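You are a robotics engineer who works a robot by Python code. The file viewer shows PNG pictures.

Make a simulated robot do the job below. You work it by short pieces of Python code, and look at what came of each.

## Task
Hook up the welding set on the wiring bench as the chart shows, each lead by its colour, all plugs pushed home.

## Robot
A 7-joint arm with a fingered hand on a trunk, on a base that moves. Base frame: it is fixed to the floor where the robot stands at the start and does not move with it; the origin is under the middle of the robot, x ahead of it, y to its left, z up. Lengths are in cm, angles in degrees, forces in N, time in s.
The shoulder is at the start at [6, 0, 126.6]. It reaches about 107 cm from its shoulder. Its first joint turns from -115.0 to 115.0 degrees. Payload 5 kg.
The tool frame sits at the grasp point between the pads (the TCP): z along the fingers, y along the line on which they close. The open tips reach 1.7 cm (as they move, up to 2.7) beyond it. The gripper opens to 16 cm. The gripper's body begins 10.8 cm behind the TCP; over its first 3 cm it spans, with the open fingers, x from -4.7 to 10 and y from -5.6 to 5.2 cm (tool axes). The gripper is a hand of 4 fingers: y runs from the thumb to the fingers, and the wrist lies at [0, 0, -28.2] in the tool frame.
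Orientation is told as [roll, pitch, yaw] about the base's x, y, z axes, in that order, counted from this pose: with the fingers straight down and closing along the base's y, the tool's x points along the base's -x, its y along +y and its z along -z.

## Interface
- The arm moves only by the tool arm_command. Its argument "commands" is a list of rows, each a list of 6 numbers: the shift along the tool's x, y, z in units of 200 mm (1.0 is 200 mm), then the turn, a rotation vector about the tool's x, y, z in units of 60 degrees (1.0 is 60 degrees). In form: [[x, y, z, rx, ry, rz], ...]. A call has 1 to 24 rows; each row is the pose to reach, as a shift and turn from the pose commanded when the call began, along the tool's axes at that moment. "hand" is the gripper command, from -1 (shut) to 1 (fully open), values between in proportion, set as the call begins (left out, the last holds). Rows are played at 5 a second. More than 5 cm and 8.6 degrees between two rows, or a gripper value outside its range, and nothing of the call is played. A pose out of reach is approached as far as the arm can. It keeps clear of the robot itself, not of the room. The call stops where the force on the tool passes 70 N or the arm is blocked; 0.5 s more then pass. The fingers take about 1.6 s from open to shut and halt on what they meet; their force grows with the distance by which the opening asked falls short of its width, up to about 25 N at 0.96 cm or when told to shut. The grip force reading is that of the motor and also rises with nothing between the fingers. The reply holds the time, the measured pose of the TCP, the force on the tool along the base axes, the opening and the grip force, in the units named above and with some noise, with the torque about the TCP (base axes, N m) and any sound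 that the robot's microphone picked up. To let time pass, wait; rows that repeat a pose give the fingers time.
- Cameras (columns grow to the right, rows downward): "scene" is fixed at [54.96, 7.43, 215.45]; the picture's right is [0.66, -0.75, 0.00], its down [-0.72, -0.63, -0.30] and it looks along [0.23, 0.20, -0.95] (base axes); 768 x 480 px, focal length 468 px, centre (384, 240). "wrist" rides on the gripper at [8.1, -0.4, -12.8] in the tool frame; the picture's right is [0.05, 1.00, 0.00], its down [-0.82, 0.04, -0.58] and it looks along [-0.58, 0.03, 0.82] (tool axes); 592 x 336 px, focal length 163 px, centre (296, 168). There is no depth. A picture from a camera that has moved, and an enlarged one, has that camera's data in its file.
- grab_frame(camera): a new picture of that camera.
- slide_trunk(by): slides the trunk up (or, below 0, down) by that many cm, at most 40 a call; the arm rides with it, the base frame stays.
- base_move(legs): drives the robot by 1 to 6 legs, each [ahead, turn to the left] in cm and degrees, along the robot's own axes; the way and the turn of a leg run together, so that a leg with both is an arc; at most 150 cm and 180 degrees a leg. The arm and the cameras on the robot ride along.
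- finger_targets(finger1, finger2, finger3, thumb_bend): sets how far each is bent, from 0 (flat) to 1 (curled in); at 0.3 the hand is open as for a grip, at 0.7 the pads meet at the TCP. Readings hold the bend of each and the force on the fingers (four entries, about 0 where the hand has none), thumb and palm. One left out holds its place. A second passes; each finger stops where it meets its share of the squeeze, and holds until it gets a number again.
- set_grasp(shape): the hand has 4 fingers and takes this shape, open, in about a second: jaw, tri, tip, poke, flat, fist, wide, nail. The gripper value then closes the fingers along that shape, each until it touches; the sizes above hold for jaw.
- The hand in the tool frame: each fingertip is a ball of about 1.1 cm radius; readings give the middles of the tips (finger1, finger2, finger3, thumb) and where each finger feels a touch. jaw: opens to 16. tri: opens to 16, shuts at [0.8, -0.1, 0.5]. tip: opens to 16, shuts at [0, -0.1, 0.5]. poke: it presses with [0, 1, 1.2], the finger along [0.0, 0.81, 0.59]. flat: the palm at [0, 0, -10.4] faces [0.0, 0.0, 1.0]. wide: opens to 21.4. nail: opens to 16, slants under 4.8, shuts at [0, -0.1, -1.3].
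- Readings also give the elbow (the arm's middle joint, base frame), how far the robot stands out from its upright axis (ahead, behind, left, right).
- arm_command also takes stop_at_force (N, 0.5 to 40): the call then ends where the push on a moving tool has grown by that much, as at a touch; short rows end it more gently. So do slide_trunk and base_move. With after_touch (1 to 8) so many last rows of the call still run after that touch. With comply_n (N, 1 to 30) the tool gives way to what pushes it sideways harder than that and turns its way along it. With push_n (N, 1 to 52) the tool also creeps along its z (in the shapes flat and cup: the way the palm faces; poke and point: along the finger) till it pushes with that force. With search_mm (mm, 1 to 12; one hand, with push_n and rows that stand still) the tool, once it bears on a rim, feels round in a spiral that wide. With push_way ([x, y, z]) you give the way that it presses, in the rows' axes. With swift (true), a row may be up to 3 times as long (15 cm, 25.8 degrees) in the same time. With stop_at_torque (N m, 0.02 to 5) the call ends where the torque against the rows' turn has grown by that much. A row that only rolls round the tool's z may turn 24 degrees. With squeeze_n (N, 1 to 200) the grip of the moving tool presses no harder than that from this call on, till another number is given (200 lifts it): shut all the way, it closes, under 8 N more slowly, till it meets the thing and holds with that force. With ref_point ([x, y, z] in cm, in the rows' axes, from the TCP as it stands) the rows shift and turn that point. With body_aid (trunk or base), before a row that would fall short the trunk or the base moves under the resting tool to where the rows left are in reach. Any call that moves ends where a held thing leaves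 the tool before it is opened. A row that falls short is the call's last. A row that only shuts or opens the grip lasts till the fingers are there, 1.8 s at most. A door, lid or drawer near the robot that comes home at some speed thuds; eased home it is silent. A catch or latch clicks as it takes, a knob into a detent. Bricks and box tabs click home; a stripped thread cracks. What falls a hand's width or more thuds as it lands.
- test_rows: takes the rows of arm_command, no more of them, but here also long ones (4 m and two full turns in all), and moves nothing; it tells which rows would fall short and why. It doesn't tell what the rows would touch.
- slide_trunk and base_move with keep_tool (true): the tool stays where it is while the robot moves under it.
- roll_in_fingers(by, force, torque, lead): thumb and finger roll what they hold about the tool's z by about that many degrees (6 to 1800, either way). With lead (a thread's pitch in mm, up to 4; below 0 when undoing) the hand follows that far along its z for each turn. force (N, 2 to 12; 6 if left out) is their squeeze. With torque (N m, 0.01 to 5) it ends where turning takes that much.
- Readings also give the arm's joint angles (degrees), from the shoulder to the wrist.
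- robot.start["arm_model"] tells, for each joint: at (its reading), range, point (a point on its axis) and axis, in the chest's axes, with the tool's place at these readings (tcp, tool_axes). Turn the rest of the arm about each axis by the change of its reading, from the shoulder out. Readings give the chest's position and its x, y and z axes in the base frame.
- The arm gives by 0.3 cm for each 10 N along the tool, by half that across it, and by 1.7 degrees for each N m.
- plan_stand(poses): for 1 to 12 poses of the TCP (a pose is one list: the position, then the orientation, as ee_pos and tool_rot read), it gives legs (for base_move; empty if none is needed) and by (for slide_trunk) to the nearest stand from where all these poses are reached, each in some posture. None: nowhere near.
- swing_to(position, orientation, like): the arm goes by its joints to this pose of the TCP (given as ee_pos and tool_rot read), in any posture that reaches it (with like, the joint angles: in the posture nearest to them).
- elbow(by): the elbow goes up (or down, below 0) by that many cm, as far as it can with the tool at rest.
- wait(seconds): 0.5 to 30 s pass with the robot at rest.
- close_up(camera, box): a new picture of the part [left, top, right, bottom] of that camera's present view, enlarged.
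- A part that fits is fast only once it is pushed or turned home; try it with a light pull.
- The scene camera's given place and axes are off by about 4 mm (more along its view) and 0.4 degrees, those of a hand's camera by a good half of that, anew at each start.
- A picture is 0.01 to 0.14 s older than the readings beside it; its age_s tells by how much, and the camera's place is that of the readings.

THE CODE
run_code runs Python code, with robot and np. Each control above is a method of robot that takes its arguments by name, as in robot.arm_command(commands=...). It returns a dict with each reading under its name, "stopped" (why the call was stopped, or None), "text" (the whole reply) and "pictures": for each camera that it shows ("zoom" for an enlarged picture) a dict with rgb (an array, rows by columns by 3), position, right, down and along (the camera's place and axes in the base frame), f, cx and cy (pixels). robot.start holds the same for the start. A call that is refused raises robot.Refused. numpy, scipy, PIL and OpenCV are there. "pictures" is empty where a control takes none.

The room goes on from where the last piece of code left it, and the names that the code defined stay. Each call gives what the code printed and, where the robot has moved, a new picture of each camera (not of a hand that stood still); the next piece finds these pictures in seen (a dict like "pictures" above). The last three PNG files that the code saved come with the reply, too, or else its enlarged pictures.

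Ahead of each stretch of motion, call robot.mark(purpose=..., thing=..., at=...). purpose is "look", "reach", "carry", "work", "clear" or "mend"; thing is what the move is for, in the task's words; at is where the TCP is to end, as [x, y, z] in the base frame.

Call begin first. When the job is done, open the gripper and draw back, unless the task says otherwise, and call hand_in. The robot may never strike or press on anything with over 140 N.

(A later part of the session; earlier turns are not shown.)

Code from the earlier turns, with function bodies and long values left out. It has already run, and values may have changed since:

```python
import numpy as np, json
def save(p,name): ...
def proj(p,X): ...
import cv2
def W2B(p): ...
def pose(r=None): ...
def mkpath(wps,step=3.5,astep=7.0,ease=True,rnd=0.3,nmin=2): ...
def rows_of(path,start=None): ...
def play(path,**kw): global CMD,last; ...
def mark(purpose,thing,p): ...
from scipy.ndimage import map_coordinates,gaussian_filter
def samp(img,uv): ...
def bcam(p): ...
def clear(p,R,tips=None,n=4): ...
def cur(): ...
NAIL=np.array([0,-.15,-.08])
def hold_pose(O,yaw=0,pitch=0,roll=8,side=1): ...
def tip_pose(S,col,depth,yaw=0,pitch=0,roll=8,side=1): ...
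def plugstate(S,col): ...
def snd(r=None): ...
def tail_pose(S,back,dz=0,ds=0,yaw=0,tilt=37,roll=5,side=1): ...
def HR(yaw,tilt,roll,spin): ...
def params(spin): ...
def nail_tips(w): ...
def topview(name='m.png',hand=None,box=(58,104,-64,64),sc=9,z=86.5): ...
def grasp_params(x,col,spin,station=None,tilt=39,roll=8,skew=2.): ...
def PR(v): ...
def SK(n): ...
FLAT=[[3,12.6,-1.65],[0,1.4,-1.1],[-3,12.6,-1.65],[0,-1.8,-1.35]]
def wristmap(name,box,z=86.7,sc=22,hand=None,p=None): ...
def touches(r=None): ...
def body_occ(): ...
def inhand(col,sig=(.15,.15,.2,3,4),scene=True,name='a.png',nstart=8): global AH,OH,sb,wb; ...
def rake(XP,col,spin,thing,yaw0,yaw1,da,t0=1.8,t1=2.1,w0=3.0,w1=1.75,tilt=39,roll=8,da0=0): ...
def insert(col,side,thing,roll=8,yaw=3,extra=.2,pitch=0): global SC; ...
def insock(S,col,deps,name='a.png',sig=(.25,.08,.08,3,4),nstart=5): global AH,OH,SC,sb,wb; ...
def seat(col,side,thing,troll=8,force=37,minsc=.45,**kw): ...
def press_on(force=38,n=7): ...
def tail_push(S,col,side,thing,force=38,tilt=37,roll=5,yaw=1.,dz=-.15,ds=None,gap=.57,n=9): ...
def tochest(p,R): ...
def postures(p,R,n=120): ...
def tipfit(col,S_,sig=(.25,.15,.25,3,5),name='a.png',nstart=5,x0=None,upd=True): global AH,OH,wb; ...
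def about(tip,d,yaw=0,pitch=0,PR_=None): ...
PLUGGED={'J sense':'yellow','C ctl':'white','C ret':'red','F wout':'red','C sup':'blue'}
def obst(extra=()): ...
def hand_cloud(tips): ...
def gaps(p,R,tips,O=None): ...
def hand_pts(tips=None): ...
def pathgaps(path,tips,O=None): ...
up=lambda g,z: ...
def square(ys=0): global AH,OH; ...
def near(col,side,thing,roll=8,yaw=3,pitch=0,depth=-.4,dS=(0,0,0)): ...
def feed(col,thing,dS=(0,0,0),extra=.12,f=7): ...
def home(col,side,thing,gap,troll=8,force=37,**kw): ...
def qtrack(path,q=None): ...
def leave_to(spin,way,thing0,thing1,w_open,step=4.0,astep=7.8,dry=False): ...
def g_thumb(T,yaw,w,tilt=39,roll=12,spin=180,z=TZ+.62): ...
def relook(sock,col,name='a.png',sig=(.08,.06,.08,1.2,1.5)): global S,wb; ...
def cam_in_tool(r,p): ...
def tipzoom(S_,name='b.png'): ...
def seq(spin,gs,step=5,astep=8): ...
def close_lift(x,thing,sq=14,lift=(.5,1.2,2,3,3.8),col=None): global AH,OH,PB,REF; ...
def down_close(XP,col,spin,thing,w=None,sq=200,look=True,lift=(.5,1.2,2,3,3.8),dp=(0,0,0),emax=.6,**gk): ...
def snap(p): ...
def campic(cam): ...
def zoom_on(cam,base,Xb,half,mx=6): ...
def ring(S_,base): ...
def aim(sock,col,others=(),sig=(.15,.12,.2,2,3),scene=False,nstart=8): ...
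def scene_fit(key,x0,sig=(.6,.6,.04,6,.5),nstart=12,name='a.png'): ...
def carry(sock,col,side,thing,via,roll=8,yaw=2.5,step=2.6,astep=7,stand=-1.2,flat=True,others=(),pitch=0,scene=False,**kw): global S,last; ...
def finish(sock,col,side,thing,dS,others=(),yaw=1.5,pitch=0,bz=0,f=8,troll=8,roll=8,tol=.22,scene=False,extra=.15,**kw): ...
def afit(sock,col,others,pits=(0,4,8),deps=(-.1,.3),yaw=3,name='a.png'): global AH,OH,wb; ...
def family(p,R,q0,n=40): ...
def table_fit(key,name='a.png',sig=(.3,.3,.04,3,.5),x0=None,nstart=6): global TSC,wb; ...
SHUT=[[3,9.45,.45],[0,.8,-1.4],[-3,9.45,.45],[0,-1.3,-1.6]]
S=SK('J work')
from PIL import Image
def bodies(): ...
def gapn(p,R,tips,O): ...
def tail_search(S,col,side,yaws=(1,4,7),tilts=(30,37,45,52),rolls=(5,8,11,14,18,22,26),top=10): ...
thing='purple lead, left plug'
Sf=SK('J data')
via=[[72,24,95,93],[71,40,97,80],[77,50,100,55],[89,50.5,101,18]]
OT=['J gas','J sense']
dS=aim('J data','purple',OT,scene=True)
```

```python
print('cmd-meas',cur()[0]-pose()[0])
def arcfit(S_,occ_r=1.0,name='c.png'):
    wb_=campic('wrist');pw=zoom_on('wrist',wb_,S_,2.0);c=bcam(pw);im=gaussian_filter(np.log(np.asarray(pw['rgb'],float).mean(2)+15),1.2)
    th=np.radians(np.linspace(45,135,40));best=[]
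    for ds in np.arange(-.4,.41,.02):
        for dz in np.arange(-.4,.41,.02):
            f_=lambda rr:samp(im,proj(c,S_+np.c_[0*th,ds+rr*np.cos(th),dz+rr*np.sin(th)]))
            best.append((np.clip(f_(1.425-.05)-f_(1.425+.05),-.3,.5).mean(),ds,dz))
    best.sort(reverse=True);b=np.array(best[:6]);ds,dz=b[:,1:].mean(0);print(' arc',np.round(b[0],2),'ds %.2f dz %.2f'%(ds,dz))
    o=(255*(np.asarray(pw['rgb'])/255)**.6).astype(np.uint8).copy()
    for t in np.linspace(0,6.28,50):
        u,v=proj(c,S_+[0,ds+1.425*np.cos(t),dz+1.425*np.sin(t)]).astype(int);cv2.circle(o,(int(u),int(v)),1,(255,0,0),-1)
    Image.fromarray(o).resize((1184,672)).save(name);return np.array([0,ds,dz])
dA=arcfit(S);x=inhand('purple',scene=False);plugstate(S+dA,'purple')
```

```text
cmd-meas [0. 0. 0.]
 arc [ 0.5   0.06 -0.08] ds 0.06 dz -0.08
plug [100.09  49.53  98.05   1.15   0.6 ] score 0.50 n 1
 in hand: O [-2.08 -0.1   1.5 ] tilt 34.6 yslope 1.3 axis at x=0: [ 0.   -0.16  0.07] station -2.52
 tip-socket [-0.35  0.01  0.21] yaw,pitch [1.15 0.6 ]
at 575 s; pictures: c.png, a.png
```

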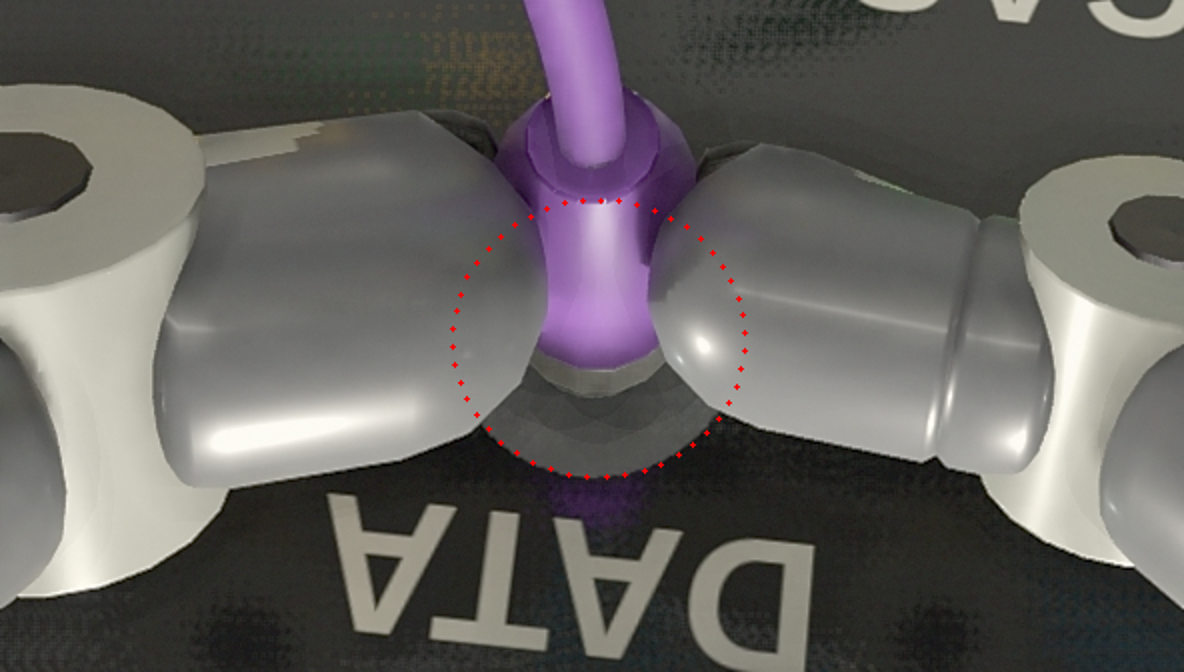

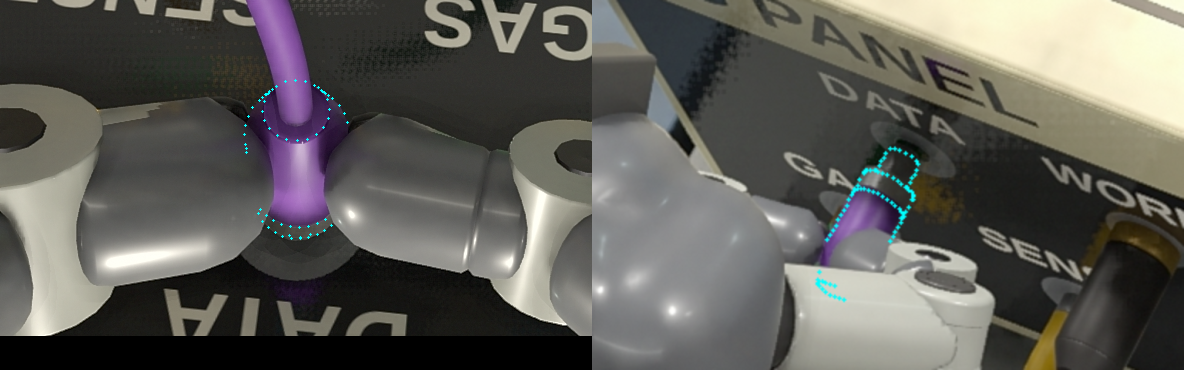

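```python
def feed2(col,thing,t,e,end,f=11):
    P_,R_=pose();deps=[t[0]+.03]+[x_ for x_ in (-.17,0,.18,.36,.55) if t[0]+.12<x_<end-.1]+[end,end]
    mark('work',thing,P_+[end-t[0],0,0]);r=play([(P_+np.array(e)+[d_-t[0],0,0],R_) for d_ in deps],stop_at_force=f);print(snd());plugstate(S,col);return r
t=plugstate(S+dA,'purple')
r=feed2('purple',thing,t,[0,-.04,-.175],.85)
x,dS_=afit('J data','purple',['J gas'],pits=(0,3),deps=(-.05,.25,.5),yaw=1);tipzoom(S,'c.png')
```

```text
tip-socket [-0.35  0.01  0.21] yaw,pitch [1.15 0.6 ]
t 577.2 stop None | p [98.39 49.6  97.85] z [ 0.58 -0.06 -0.82] | F [-6.92 -0.55  0.7 ] M [-0.01 -0.06 -0.02] | w 13.28 g 20.0 ff [0.1, 19.3, 0.0, 0.1, 20.2, 0.1] | tips [[3.06, 12.68, -1.76], [0.04, 1.29, -1.0], [-3.05, 12.52, -1.67], [-0.02, -1.75, -1.36]] | q [-47.0, 66.9, -4.6, 57.2, -50.0, 45.8, -30.4] el [ 56.8   27.47 139.29]
['touch: [-, [0.04, 0.63, -0.12], -, [-0.04, -0.84, -0.06]]']
 tip-socket [ 0.51  0.01 -0.1 ] yaw,pitch [0.85 0.5 ]
0.56 [100.83  49.49  97.99   1.38   2.61] tip [0.29 0.02 0.09]
0.55 [100.89  49.48  97.98   1.32   2.9 ] tip [0.35 0.01 0.08]
0.55 [100.76  49.49  98.01   1.28   2.5 ] tip [0.22 0.01 0.11]
 in hand: O [-2.08 -0.1   1.3 ] tilt 32.5 yslope 1.7 axis at x=0: [ 0.   -0.18 -0.02] station -2.46
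 dS [0.1  0.02 0.02] 1
at 577 s; pictures: scene, wrist, a.png, c.png
```

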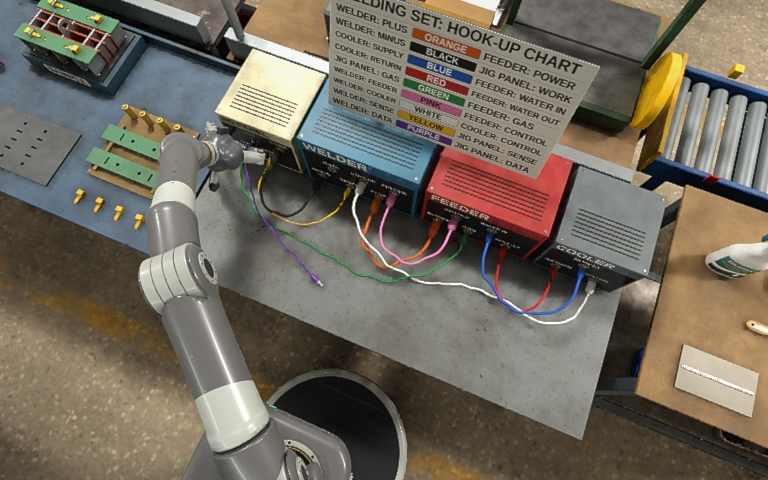

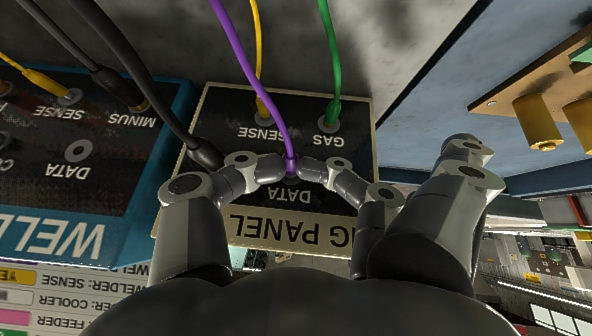

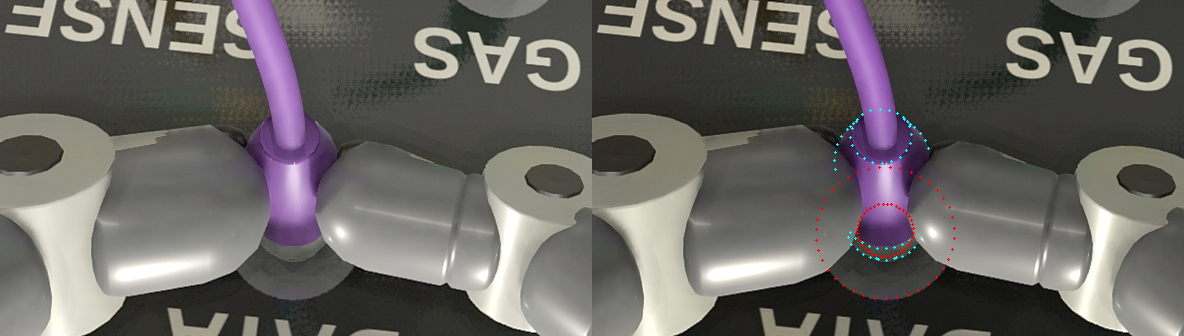

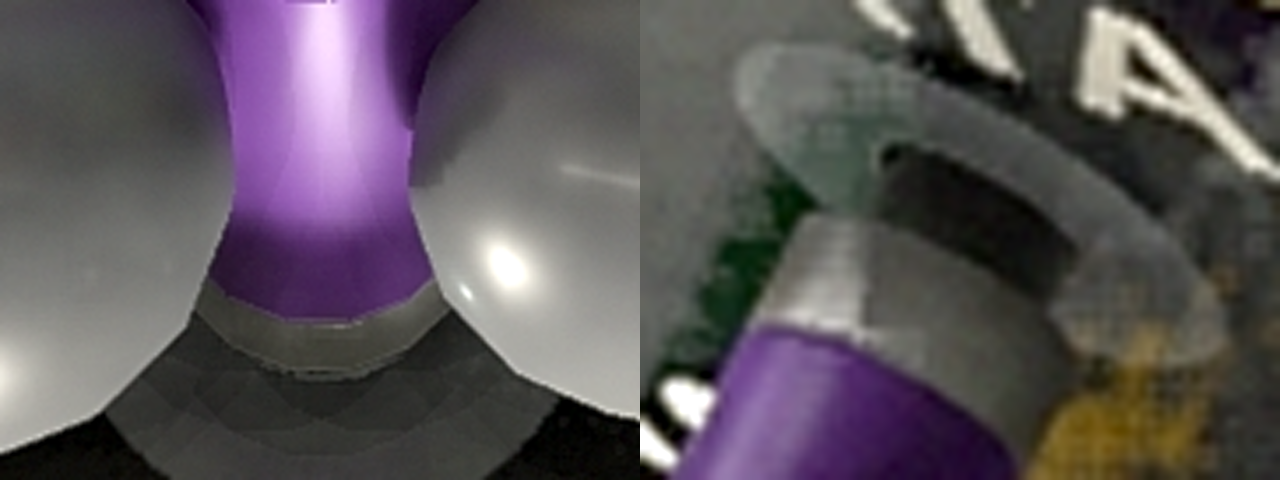

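```python
P_,R_=cur();mark('work',thing,pose()[0]+[.6,0,0]);print(P_-pose()[0])
r=play([(P_+[d_,0,.04],R_) for d_ in (.2,.4,.6,.8,1.0,1.15,1.15)],stop_at_force=30);print(snd());plugstate(S,'purple')
x,dS_=afit('J data','purple',['J gas'],pits=(0,3),deps=(.4,.7,1.0),yaw=1);tipzoom(S,'c.png')
```

```text
[ 0.14  0.   -0.07]
t 579.1 stop None | p [99.47 49.56 97.95] z [ 0.58 -0.06 -0.82] | F [-7.87 -0.55  1.2 ] M [-0.04  0.03  0.  ] | w 13.29 g 20.7 ff [0.1, 20.6, 0.1, 0.1, 21.0, 0.0] | tips [[3.06, 12.68, -1.76], [0.04, 1.29, -1.0], [-3.05, 12.52, -1.67], [-0.08, -1.87, -1.32]] | q [-46.0, 68.3, -3.9, 54.0, -49.6, 47.2, -32.8] el [ 57.35  27.44 138.42]
['touch: [-, [0.2, 0.63, -0.24], -, [0.19, -0.93, -0.2]]', 'heard: snap']
 tip-socket [ 1.47 -0.    0.21] yaw,pitch [1.44 2.6 ]
0.51 [101.41  49.37  97.96   0.33   0.42] tip [ 0.89 -0.    0.05]
0.51 [101.35  49.38  97.97   0.32   0.29] tip [0.84 0.   0.06]
0.5 [101.37  49.39  97.96   0.48   0.09] tip [0.85 0.02 0.04]
 in hand: O [-1.58 -0.17  1.12] tilt 34.7 yslope 0.7 axis at x=0: [ 0.   -0.2   0.02] station -1.93
 dS [ 0.08 -0.1  -0.01] 1
at 579 s; pictures: scene, wrist, a.png, c.png
```

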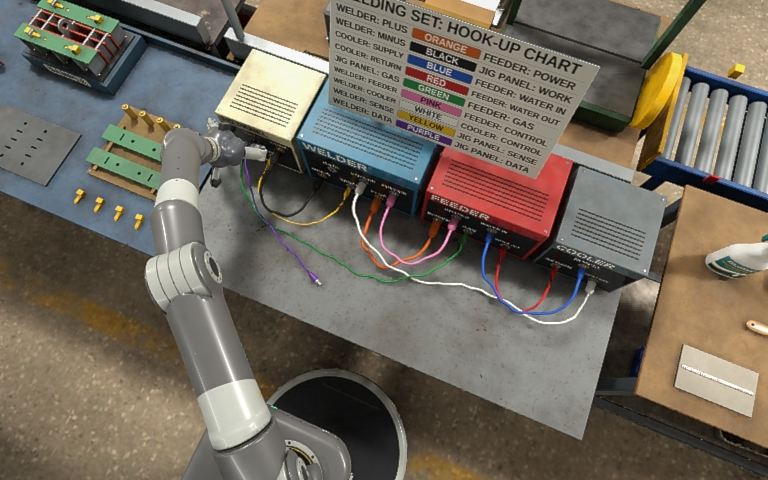

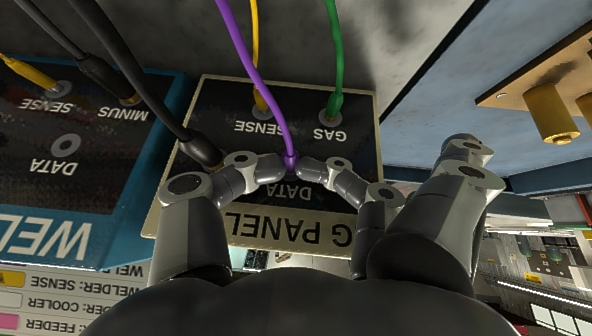

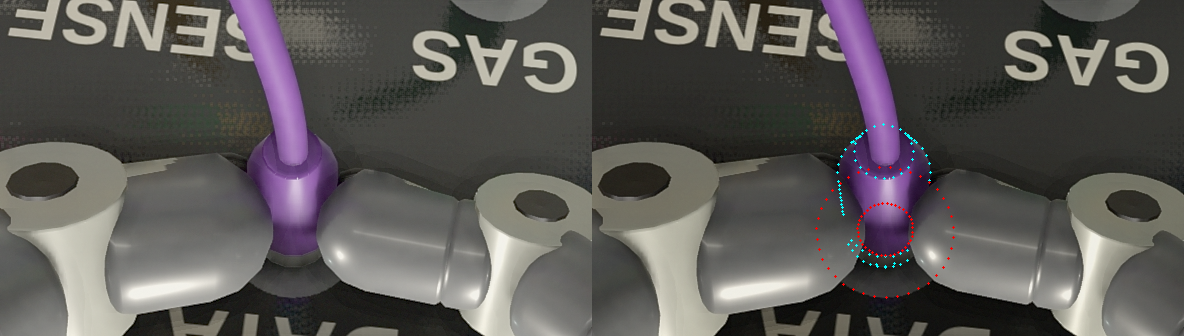

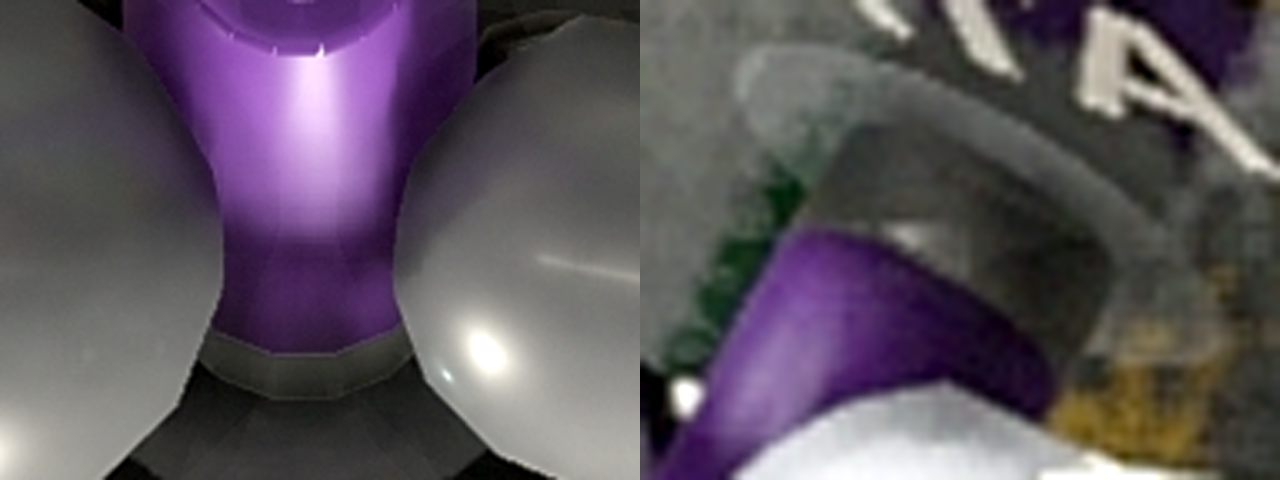

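```python
PLUGGED['J data']='purple'
sb=campic('scene');im=topview('m.png',box=(58,104,-10,60),sc=14)
c=bcam(sb)
XP=scene_fit('purpleR',[71.5,17,-110],sig=(1.2,1.2,.04,10,.5),nstart=24)
```

```text
purpleR [  72.37   17.2    86.8  -118.56    0.11] score 0.34
at 579 s; pictures: m.png, a.png
```

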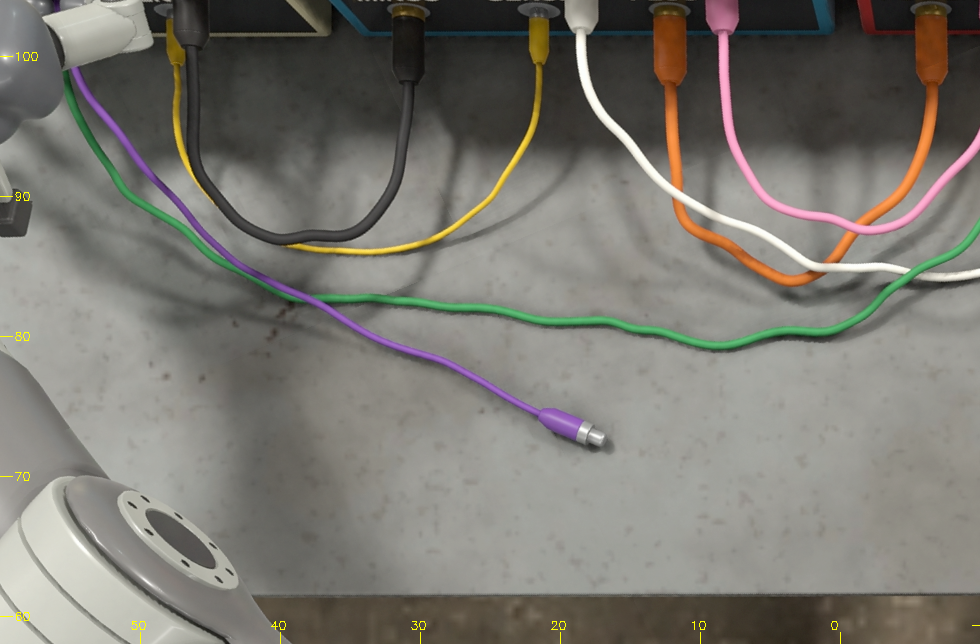

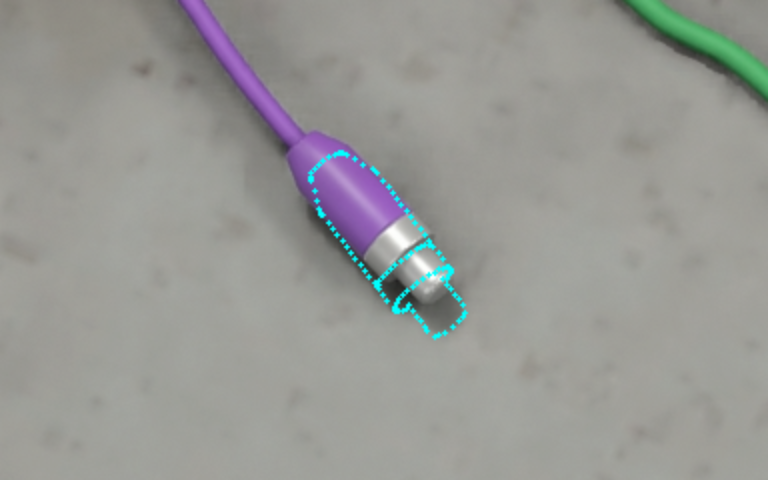

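```python
XP=scene_fit('purpleR',[72.9,18.05,-115],sig=(.4,.4,.04,5,.5),nstart=12)
g=grasp_params(XP,'purple',0,station=2.3,tilt=38,roll=7,skew=1);print(g,params(0))
way=[[92,48.5,102,-5,36,0,0],[84,40,102,-45,37,4,0],[77.5,27,96.5,-92,38,7,0],[g[0]+.4,g[1]+.9,92.6,g[3]+4,38,7,0],list(up(g,4))]
leave_to(0,way,'','',1.7,dry=True)
Sf=SK('W data')
for ro in (-4,0,4,8):
    seq(0,way+[g,up(g,4),[78,20,96,-88,38,ro,0],[86,22,101,-45,37,ro,0],[93.5,24.6,99.5,-8,36,ro,0],[99,25.4,97.9,2,36,ro,0]])
for ro in (-8,-4,0,4,8):
    R_=HR(2,36,ro,0);p_=Sf+[-2.4,0,0]-R_@NAIL;print(ro,gaps(p_,R_,FLAT),'|| tail',gaps(*tail_pose(Sf,3.8,-.15,0,4,37,ro,1),SHUT))
topview('m.png',box=(58,104,-10,60),sc=14,hand=[clear(*PR(g),nail_tips(1.7))])
```

```text
purpleR [  72.93   17.84   86.8  -112.99   -0.04] score 0.59
[  73.82   19.96   86.57 -111.99   38.      7.      0.  ] [99.58 49.42 97.94 -0.44 35.24 -3.93  0.  ]
 rows 16 | plugs (1.16, 'f1', 8) | panel (5.83, 'f3', 1) | table (4.05, 'thn+', 15)
 q7 -31..45 end [-54.  62. -22.  89. -24.  73.  45.] min|q6| 41
 q7 -22..45 end [-39.  50. -16.  96. -63.  10.  -6.] min|q6| 10
   every row is in reach
 q7 -22..46 end [-38.  49. -17.  98. -65.   5.  -0.] min|q6| 5
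   every row is in reach
 q7 -22..46 end [-40.  50. -21.  99. -70.  -3.  12.] min|q6| 0
   every row is in reach
 q7 -22..46 end [-49.  54. -35. 100. -66. -18.  25.] min|q6| 3
   every row is in reach
-8 plugs 0.96 f3 | panel 0.36 f3 | table 8.62 f1 || tail plugs 3.19 f32 | panel 0.05 f3 | table 6.25 f1
-4 plugs 1.51 f3 | panel 0.36 f3 | table 9.50 f1 || tail plugs 3.62 f32 | panel 0.05 f3 | table 6.89 f1
0 plugs 1.89 f1 | panel 0.35 f3 | table 10.39 f1 || tail plugs 3.36 thh2-thh1 | panel 0.05 f3 | table 7.55 f1
4 plugs 1.88 f1 | panel 0.34 f3 | table 11.28 f1 || tail plugs 2.99 thh1 | panel 0.05 f3 | table 8.22 f1
8 plugs 2.10 f1 | panel 0.33 f3 | table 11.43 f2n+ || tail plugs 2.52 thh1 | panel 0.04 f3 | table 8.91 f1
 panel: [(13.89, 'f1'), (15.55, 'f12'), (16.07, 'f3'), (17.6, 'f11')]  table: [(0.05, 'thn+'), (0.15, 'f2n+'), (0.33, 'f1'), (0.33, 'thh2'), (0.36, 'th')]
at 579 s; pictures: scene, wrist, a.png, m.png
```

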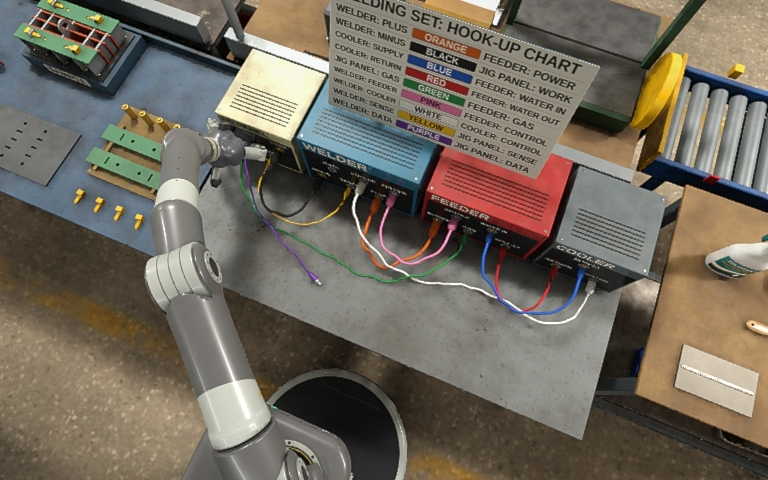

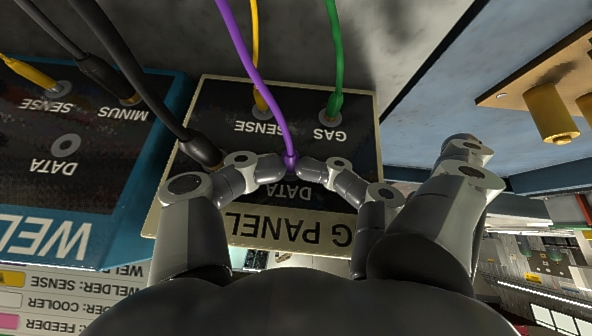

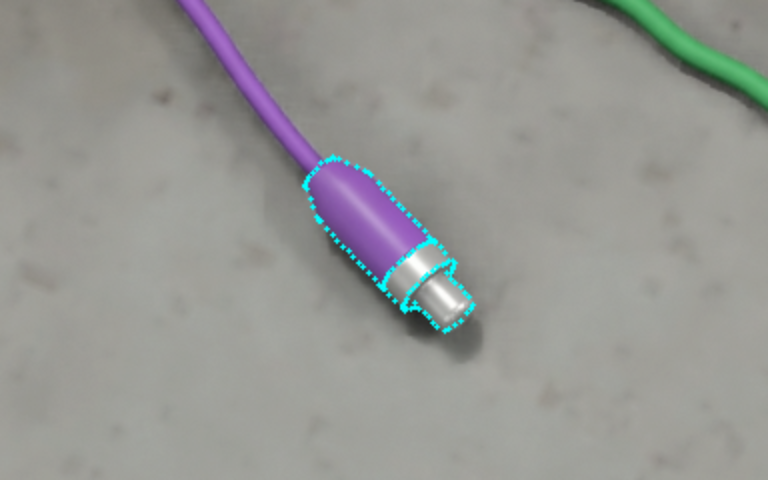

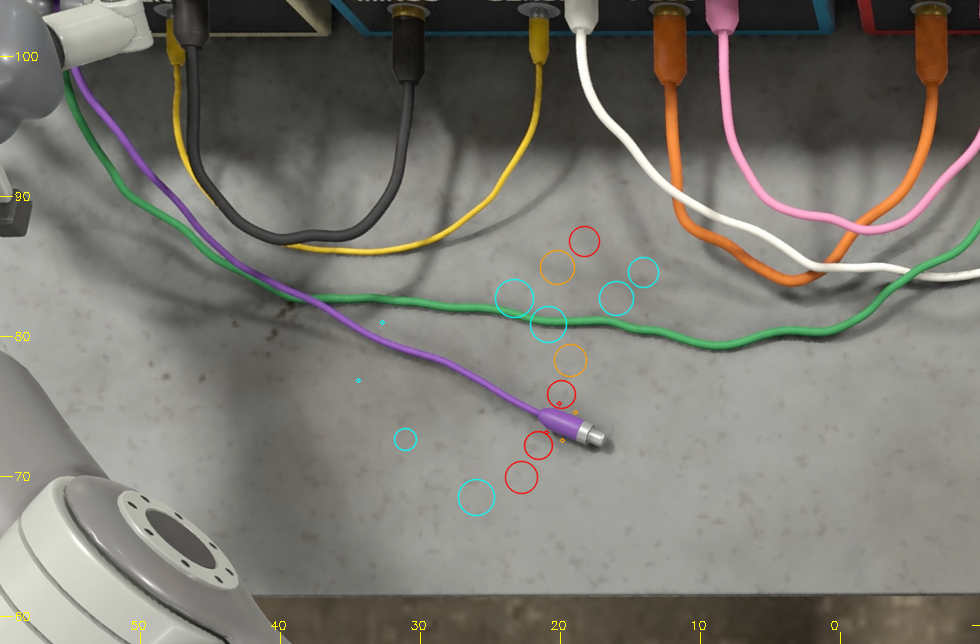

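```python
P_,R_=cur();a0=pose()[0][0];mark('work',thing,pose()[0]+[-.2,0,0])
r=play([(P_+[d_,0,0],R_) for d_ in (-.3,-.6,-.6,-.6)]);print(snd());Fp=W2B(r['contact_force'])[0];print('pull',Fp,'moved',pose()[0][0]-a0)
tipzoom(S,'c.png')
way=[[91.5,48.5,103,-5,36,0,0],[82,40,103.5,-45,37,4,0],[76,27,97.5,-92,38,7,0],[g[0]+.3,g[1]+.9,92.8,g[3]+4,38,7,0],list(up(g,4))]
if Fp>1.5:
    r=leave_to(0,way,'purple lead, left plug','purple lead, right plug',1.7)
    XP=table_fit('purpleR',x0=XP)
    save(zoom_on('scene',campic('scene'),SK('J data')+[-2,-2,0],4),'b.png')
```

```text
t 580.0 stop None | p [99.46 49.51 97.96] z [ 0.58 -0.06 -0.81] | F [2.78 2.35 0.6 ] M [-0.01  0.01  0.03] | w 13.28 g 18.9 ff [0.0, 20.5, 0.1, 0.1, 17.9, 0.0] | tips [[3.06, 12.68, -1.76], [0.04, 1.29, -1.0], [-3.05, 12.52, -1.67], [0.02, -1.69, -1.3]] | q [-46.2, 67.8, -4.2, 55.1, -49.8, 46.4, -32.1] el [ 56.97  27.56 139.03]
['mean force: [0.86, 3.81, 0.2]', 'touch: [-, [0.2, 0.61, -0.19], -, [0.22, -0.88, -0.13]]']
pull 2.7777363657523484 moved -0.006215103428345969
 rows 16 | plugs (2.92, 'f1', 8) | panel (6.33, 'f3', 0) | table (4.05, 'thn+', 15)
 q7 -30..45 end [-54.  62. -22.  89. -24.  73.  45.] min|q6| 42
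t 581.4 stop None | p [ 91.05  48.42 102.93] z [ 0.58 -0.07 -0.81] | F [-0.19 -0.25 -0.8 ] M [-0.02 -0.02 -0.01] | w 1.69 g 0.1 ff [0.0, 0.0, 0.0, 0.0, 0.0, 0.0] | tips [[2.95, 12.23, -1.27], [0.07, 1.92, -1.11], [-3.04, 12.58, -1.46], [0.0, -2.19, -1.54]] | q [-54.7, 53.4, -9.3, 76.8, -50.5, 42.2, -13.8] el [ 50.75  27.74 148.02]
t 584.9 stop None | p [74.08 19.82 90.41] z [-0.14 -0.61 -0.78] | F [ 0.03 -0.54  0.  ] M [-0.02  0.04  0.02] | w 1.69 g 0.1 ff [0.1, 0.1, 0.0, 0.0, 0.0, 0.0] | tips [[2.95, 12.23, -1.27], [0.07, 1.92, -1.11], [-3.04, 12.58, -1.46], [0.0, -2.19, -1.54]] | q [-53.9, 62.8, -22.5, 88.7, -24.4, 73.0, 44.8] el [ 53.45  28.84 142.09]
[]
purpleR [  73.01   17.78   86.75 -112.38   -0.46] moved [ 0.09 -0.07 -0.05  0.61 -0.42] score 0.56
at 585 s; pictures: scene, wrist, c.png, a.png, b.png
```

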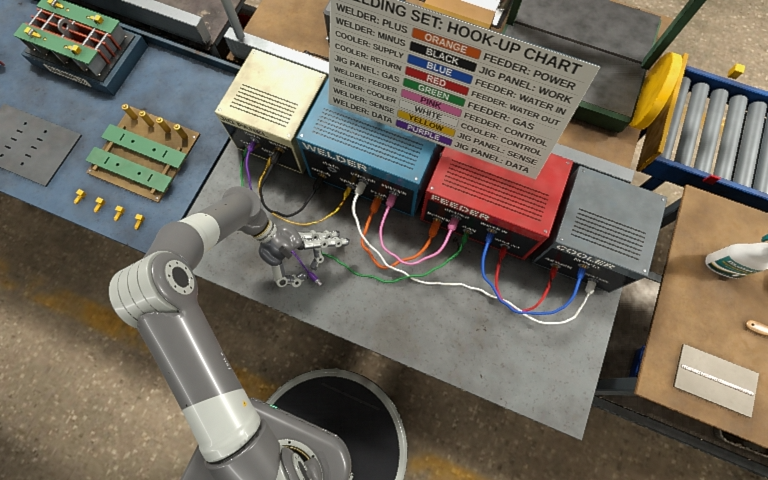

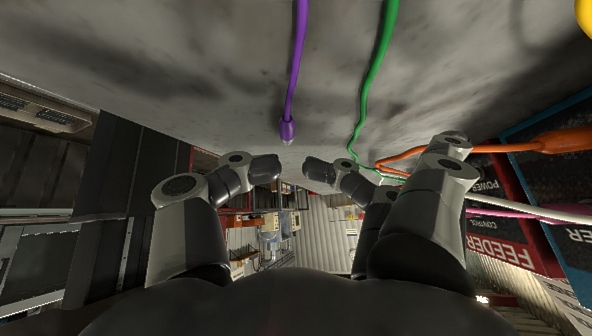

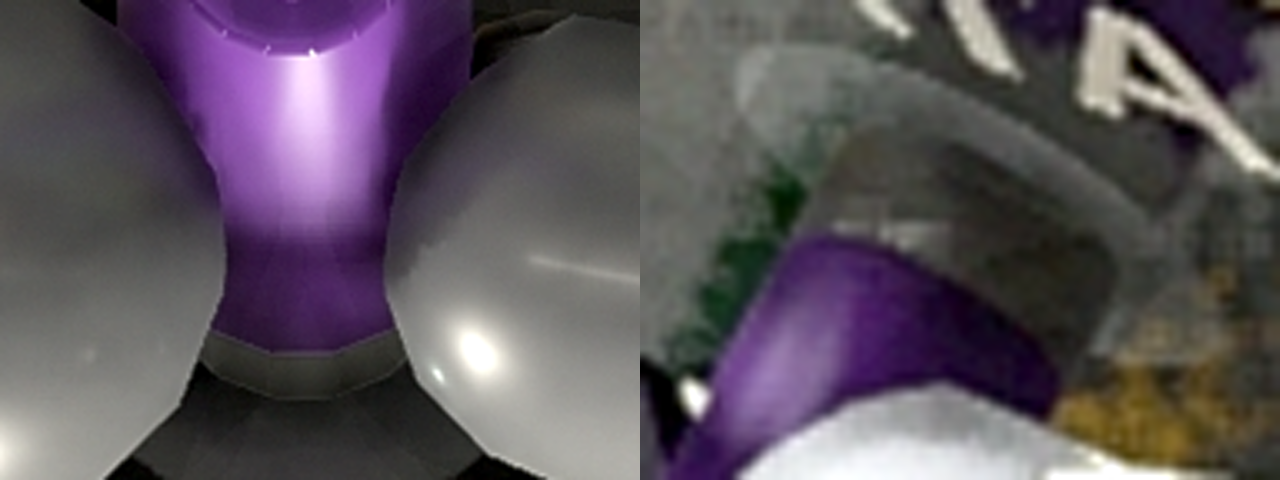

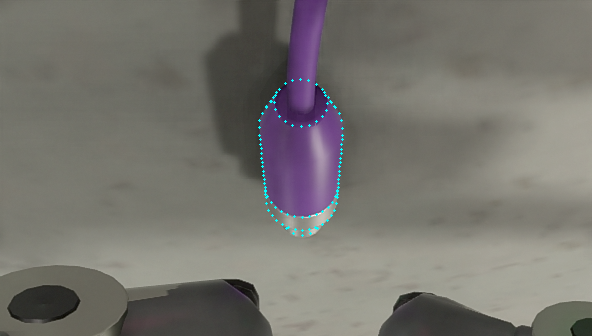

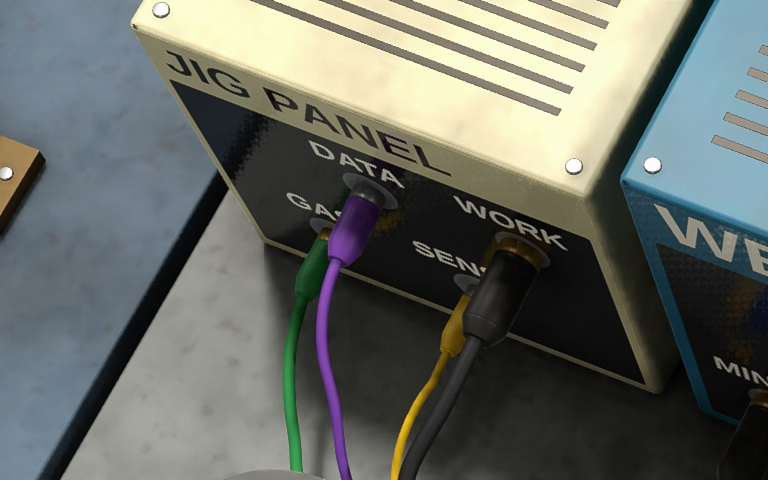

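```python
thing='purple lead, right plug'
if TSC>.4:
    r=down_close(XP,'purple',0,thing,station=2.3,tilt=38,roll=7,skew=1,emax=.3)
```

```text
t 586.0 stop None | p [74.  19.7 87.5] z [-0.14 -0.61 -0.78] | F [1.33 0.83 0.3 ] M [ 0.   -0.02  0.  ] | w 1.69 g 0.1 ff [0.1, 0.0, 0.0, 0.0, 0.0, 0.0] | tips [[2.95, 12.23, -1.27], [0.07, 1.92, -1.11], [-3.04, 12.58, -1.46], [0.0, -2.19, -1.54]] | q [-53.2, 65.7, -21.6, 87.5, -23.3, 70.4, 45.8] el [ 54.27  29.04 140.51]
t 587.5 stop stopped in row 5: the force on the tool changed by as much as was asked; the commanded pose now lies on the row's line, as far along as the tool got | p [73.91 19.86 86.59] z [-0.13 -0.61 -0.78] | F [-1.08  0.25  1.  ] M [ 0.02  0.07 -0.02] | w 1.69 g 0.1 ff [0.1, 0.0, 0.1, 0.0, 1.9, 0.1] | tips [[2.95, 12.23, -1.27], [0.07, 1.92, -1.11], [-3.04, 12.58, -1.46], [-0.01, -2.17, -1.36]] | q [-53.2, 66.9, -21.3, 86.7, -23.1, 69.8, 46.1] el [ 54.17  29.54 139.6 ]
['touch: [-, -, -, [0.81, -2.32, -0.22]]', "stopped in row 5: the force on the tool changed by as much as was asked; the commanded pose now lies on the row's line, as far along as the tool got"]
 above plan by [-0.1   0.06  0.06]
t 588.7 stop None | p [74.1  19.79 86.69] z [-0.12 -0.61 -0.78] | F [3.38 0.67 4.9 ] M [-0.08 -0.63  0.08] | w 0.91 g 23.5 ff [5.2, 13.3, 0.0, 0.0, 13.1, 0.0] | tips [[3.02, 11.28, -0.56], [0.0, 1.3, -1.21], [-2.95, 11.24, -0.47], [-0.09, -1.81, -1.37]] | q [-53.7, 66.6, -21.6, 87.2, -23.2, 69.0, 47.1] el [ 53.9   29.65 139.89]
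['mean force: [0.58, 0.35, 2.47]', 'touch: [[3.59, 11.17, 0.11], [-0.13, 0.71, -0.42], -, [-0.04, -0.9, -0.45]]']
 on bench [  73.12   17.63   86.83 -111.78   -0.43] score 0.44 z-true 0.03
t 590.2 stop None | p [73.86 19.8  90.52] z [-0.13 -0.61 -0.79] | F [0.57 0.44 0.  ] M [-0.03 -0.01 -0.02] | w 0.67 g 11.7 ff [0.0, 10.3, 0.0, 0.0, 10.1, 0.0] | tips [[3.05, 10.73, -0.07], [0.07, 1.47, -1.08], [-3.02, 9.23, 0.54], [-0.09, -1.81, -1.37]] | q [-54.0, 62.0, -22.3, 89.7, -24.4, 71.6, 44.5] el [ 53.55  28.77 143.05]
['touch: [-, [-0.07, 0.73, -0.46], -, [-0.04, -0.94, -0.5]]']
plug [  72.85   17.64   90.63 -112.37   -0.16] score 0.50 n 1
plug [  72.92   17.7    90.66 -111.57   -0.07] score 0.49 n 2
 in hand: O [-1.91 -0.1   1.29] tilt 37.7 yslope -0.4 axis at x=0: [ 0.   -0.08 -0.2 ] station -2.42
at 590 s; pictures: scene, wrist, b.png, a.png
```

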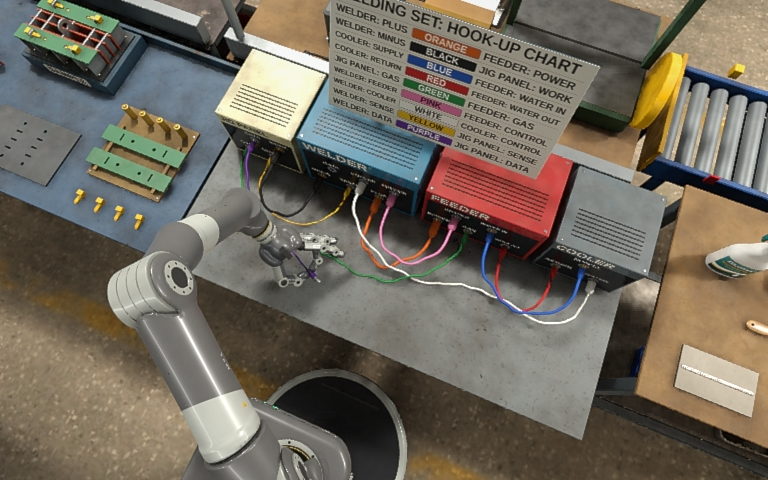

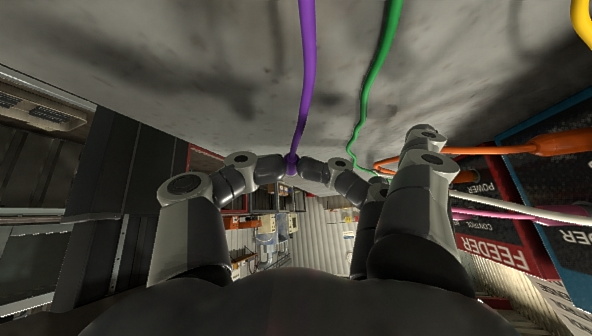

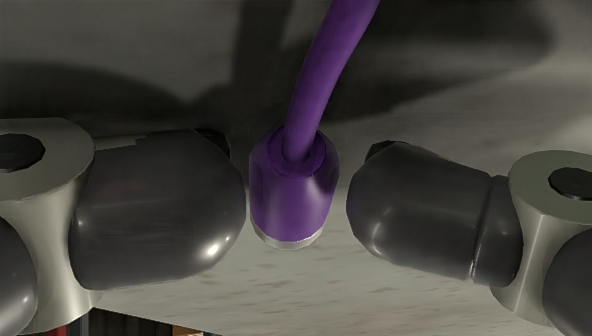

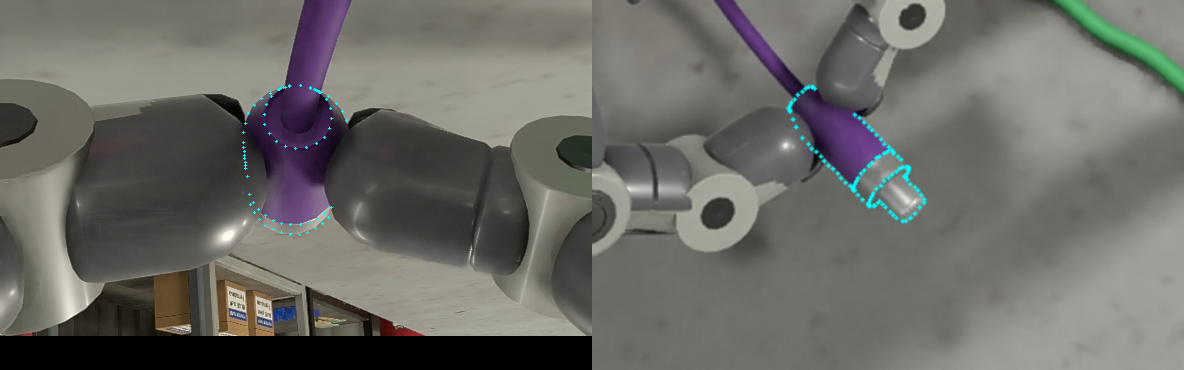

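```python
OT=['W sense','W minus']
dS=carry('W data','purple',1,thing,via=[[76.5,19.5,96.5,-90],[85,21.5,101,-46],[93.5,24.6,99.8,-9]],yaw=2,roll=-3,others=OT)
dA=arcfit(S);x=inhand('purple',scene=True);t=plugstate(S+dA,'purple');tipzoom(S+dA)
```

```text
rows 19 | plugs (1.8, 'f3', 18) | panel (2.74, 'f3', 18) | table (4.86, 'f2n+', 0)
t 595.5 stop None | p [97.16 25.31 97.76] z [ 0.62 -0.02 -0.79] | F [-0.13  1.2  -0.6 ] M [-0.01 -0.04  0.01] | w 13.23 g 9.9 ff [0.0, 9.9, 0.0, 0.0, 9.6, 0.1] | tips [[3.05, 12.64, -1.65], [0.07, 1.47, -1.08], [-2.98, 12.06, -1.2], [0.01, -1.68, -1.39]] | q [-52.4, 52.4, -32.4, 101.8, -70.0, -2.2, 16.5] el [ 52.7   25.18 148.86]
['touch: [-, [-0.12, 0.74, -0.48], -, [0.01, -0.93, -0.52]]']
plug [99.49 25.23 97.98  0.31  1.55] score 0.53 n 1
 in hand: O [-1.96 -0.18  1.26] tilt 36.5 yslope -2.1 axis at x=0: [ 0.   -0.09 -0.19] station -2.44
   W sense [-0.02 -0.06 -0.08] inl 0.83
  dS [-0.02 -0.06 -0.08]
 tip-socket [-1.04 -0.16  0.15] yaw,pitch [0.31 1.55]
 arc [ 0.5  -0.02 -0.12] ds -0.04 dz -0.12
plug [99.5  25.23 97.98  0.26  1.55] score 0.52 n 1
plug [99.6  25.3  97.96  1.33  1.85] score 0.50 n 2
 in hand: O [-2.04 -0.11  1.35] tilt 36.2 yslope -1.1 axis at x=0: [ 0.   -0.07 -0.14] station -2.53
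 tip-socket [-0.94 -0.09  0.17] yaw,pitch [1.33 1.85]
at 596 s; pictures: scene, wrist, c.png, a.png, b.png
```

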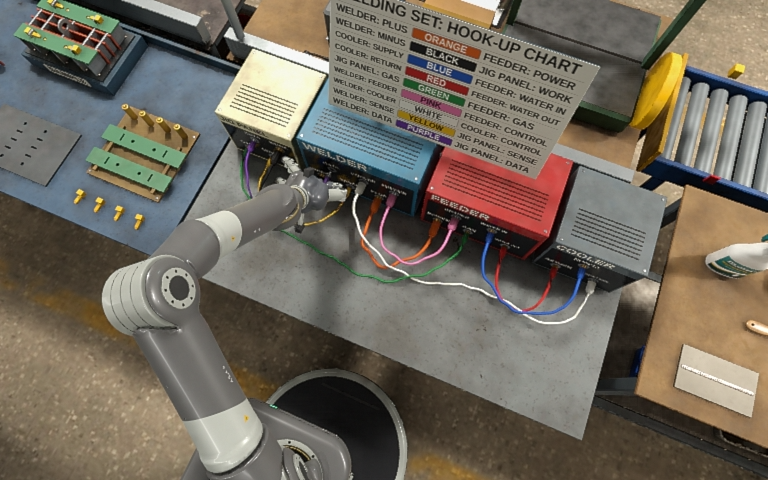

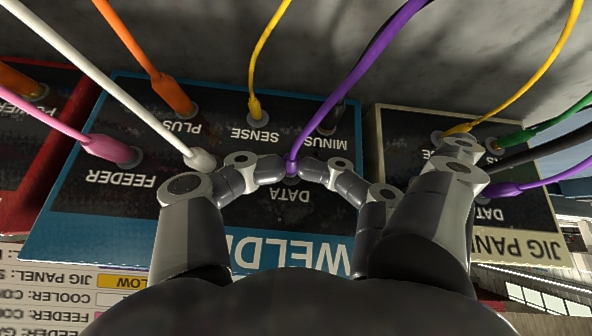

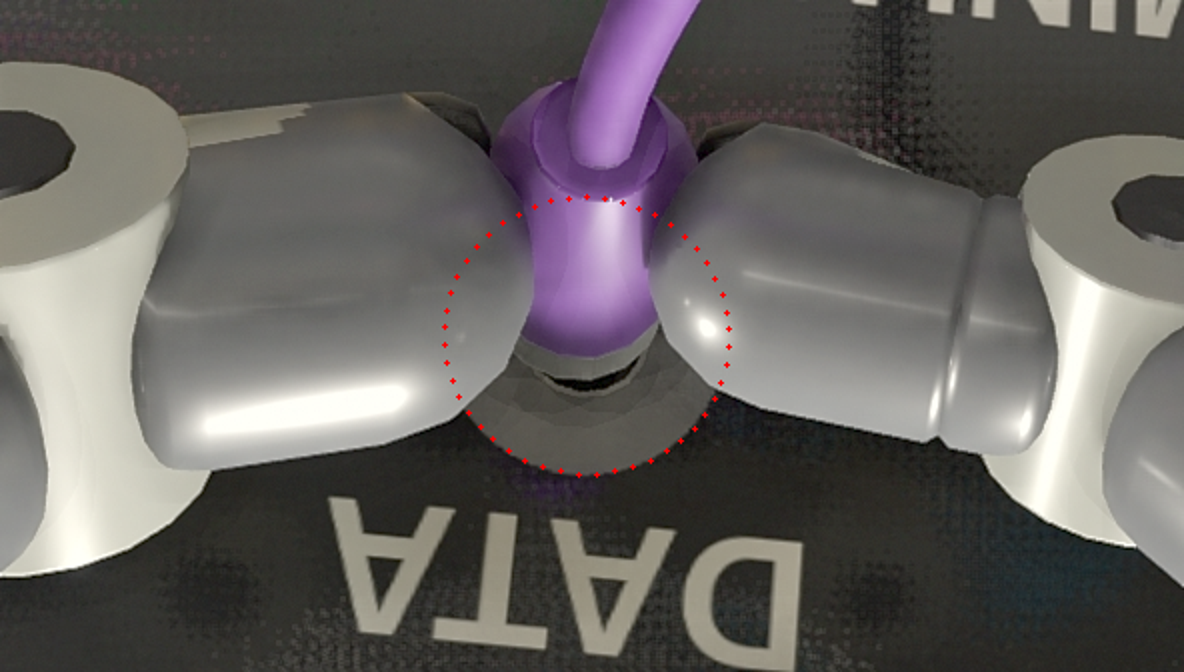

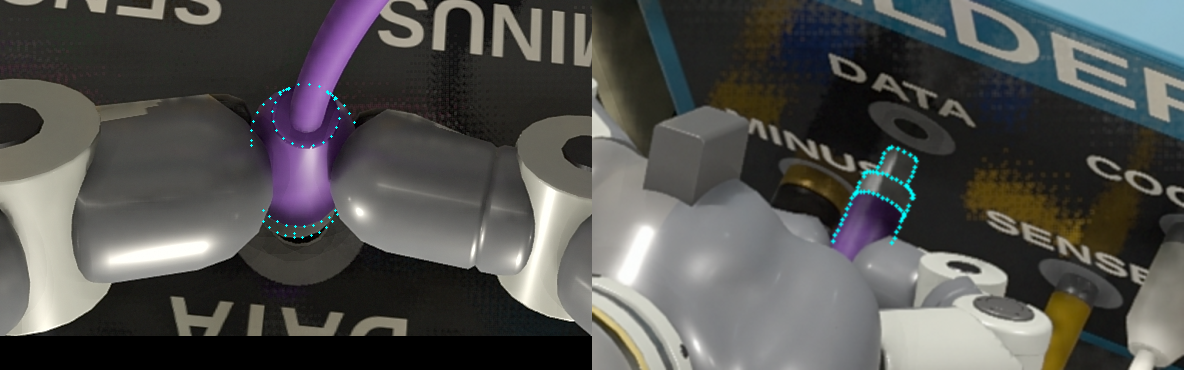

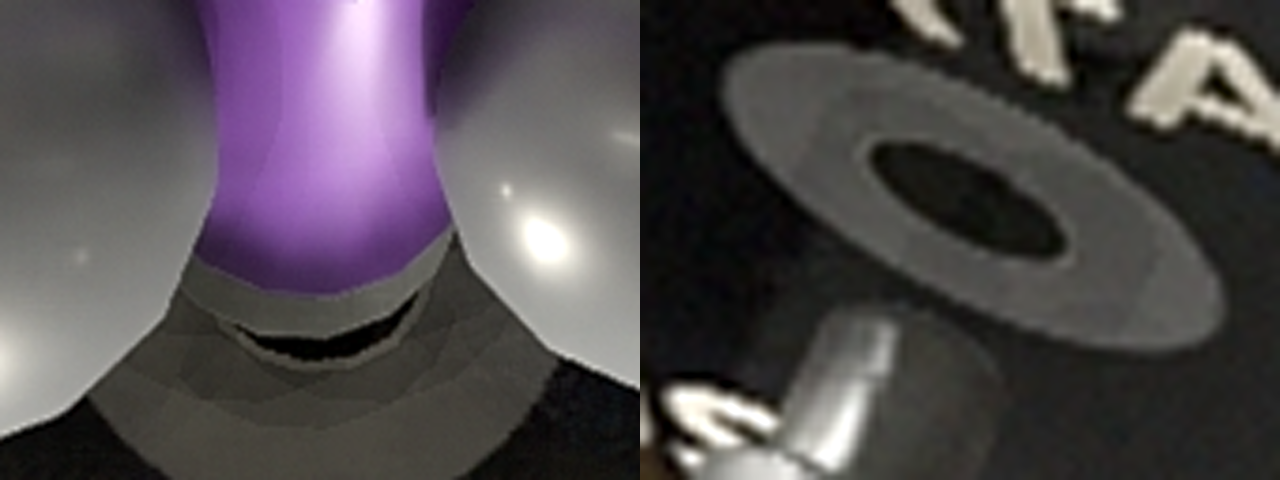

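```python
r=near('purple',1,thing,yaw=1.8,pitch=0,depth=-.4,dS=dA+[0,.03,.05],roll=-3)
dA=arcfit(S);x=inhand('purple',scene=True);t=plugstate(S+dA,'purple');tipzoom(S+dA)
```

```text
t 596.5 stop None | p [97.74 25.45 97.67] z [ 0.59 -0.01 -0.81] | F [ 0.35  0.1  -0.7 ] M [-0.01 -0.01  0.01] | w 13.23 g 9.8 ff [0.0, 9.8, 0.1, 0.0, 9.4, 0.0] | tips [[3.05, 12.64, -1.65], [0.07, 1.47, -1.08], [-2.98, 12.06, -1.2], [0.01, -1.68, -1.39]] | q [-40.7, 48.9, -18.3, 99.9, -74.6, 6.1, 8.5] el [ 56.06  20.56 150.35]
 tip-socket [-0.36  0.06 -0.08] yaw,pitch [1.88 0.03]
 arc [ 0.5   0.04 -0.02] ds 0.01 dz -0.01
plug [100.06  25.39  97.82   0.8   -0.01] score 0.58 n 1
plug [100.05  25.4   97.83   0.88   0.11] score 0.55 n 2
 in hand: O [-1.95 -0.18  1.24] tilt 36.1 yslope -2.1 axis at x=0: [-0.   -0.09 -0.19] station -2.42
 tip-socket [-0.49 -0.06 -0.09] yaw,pitch [0.88 0.11]
at 596 s; pictures: scene, wrist, c.png, a.png, b.png
```

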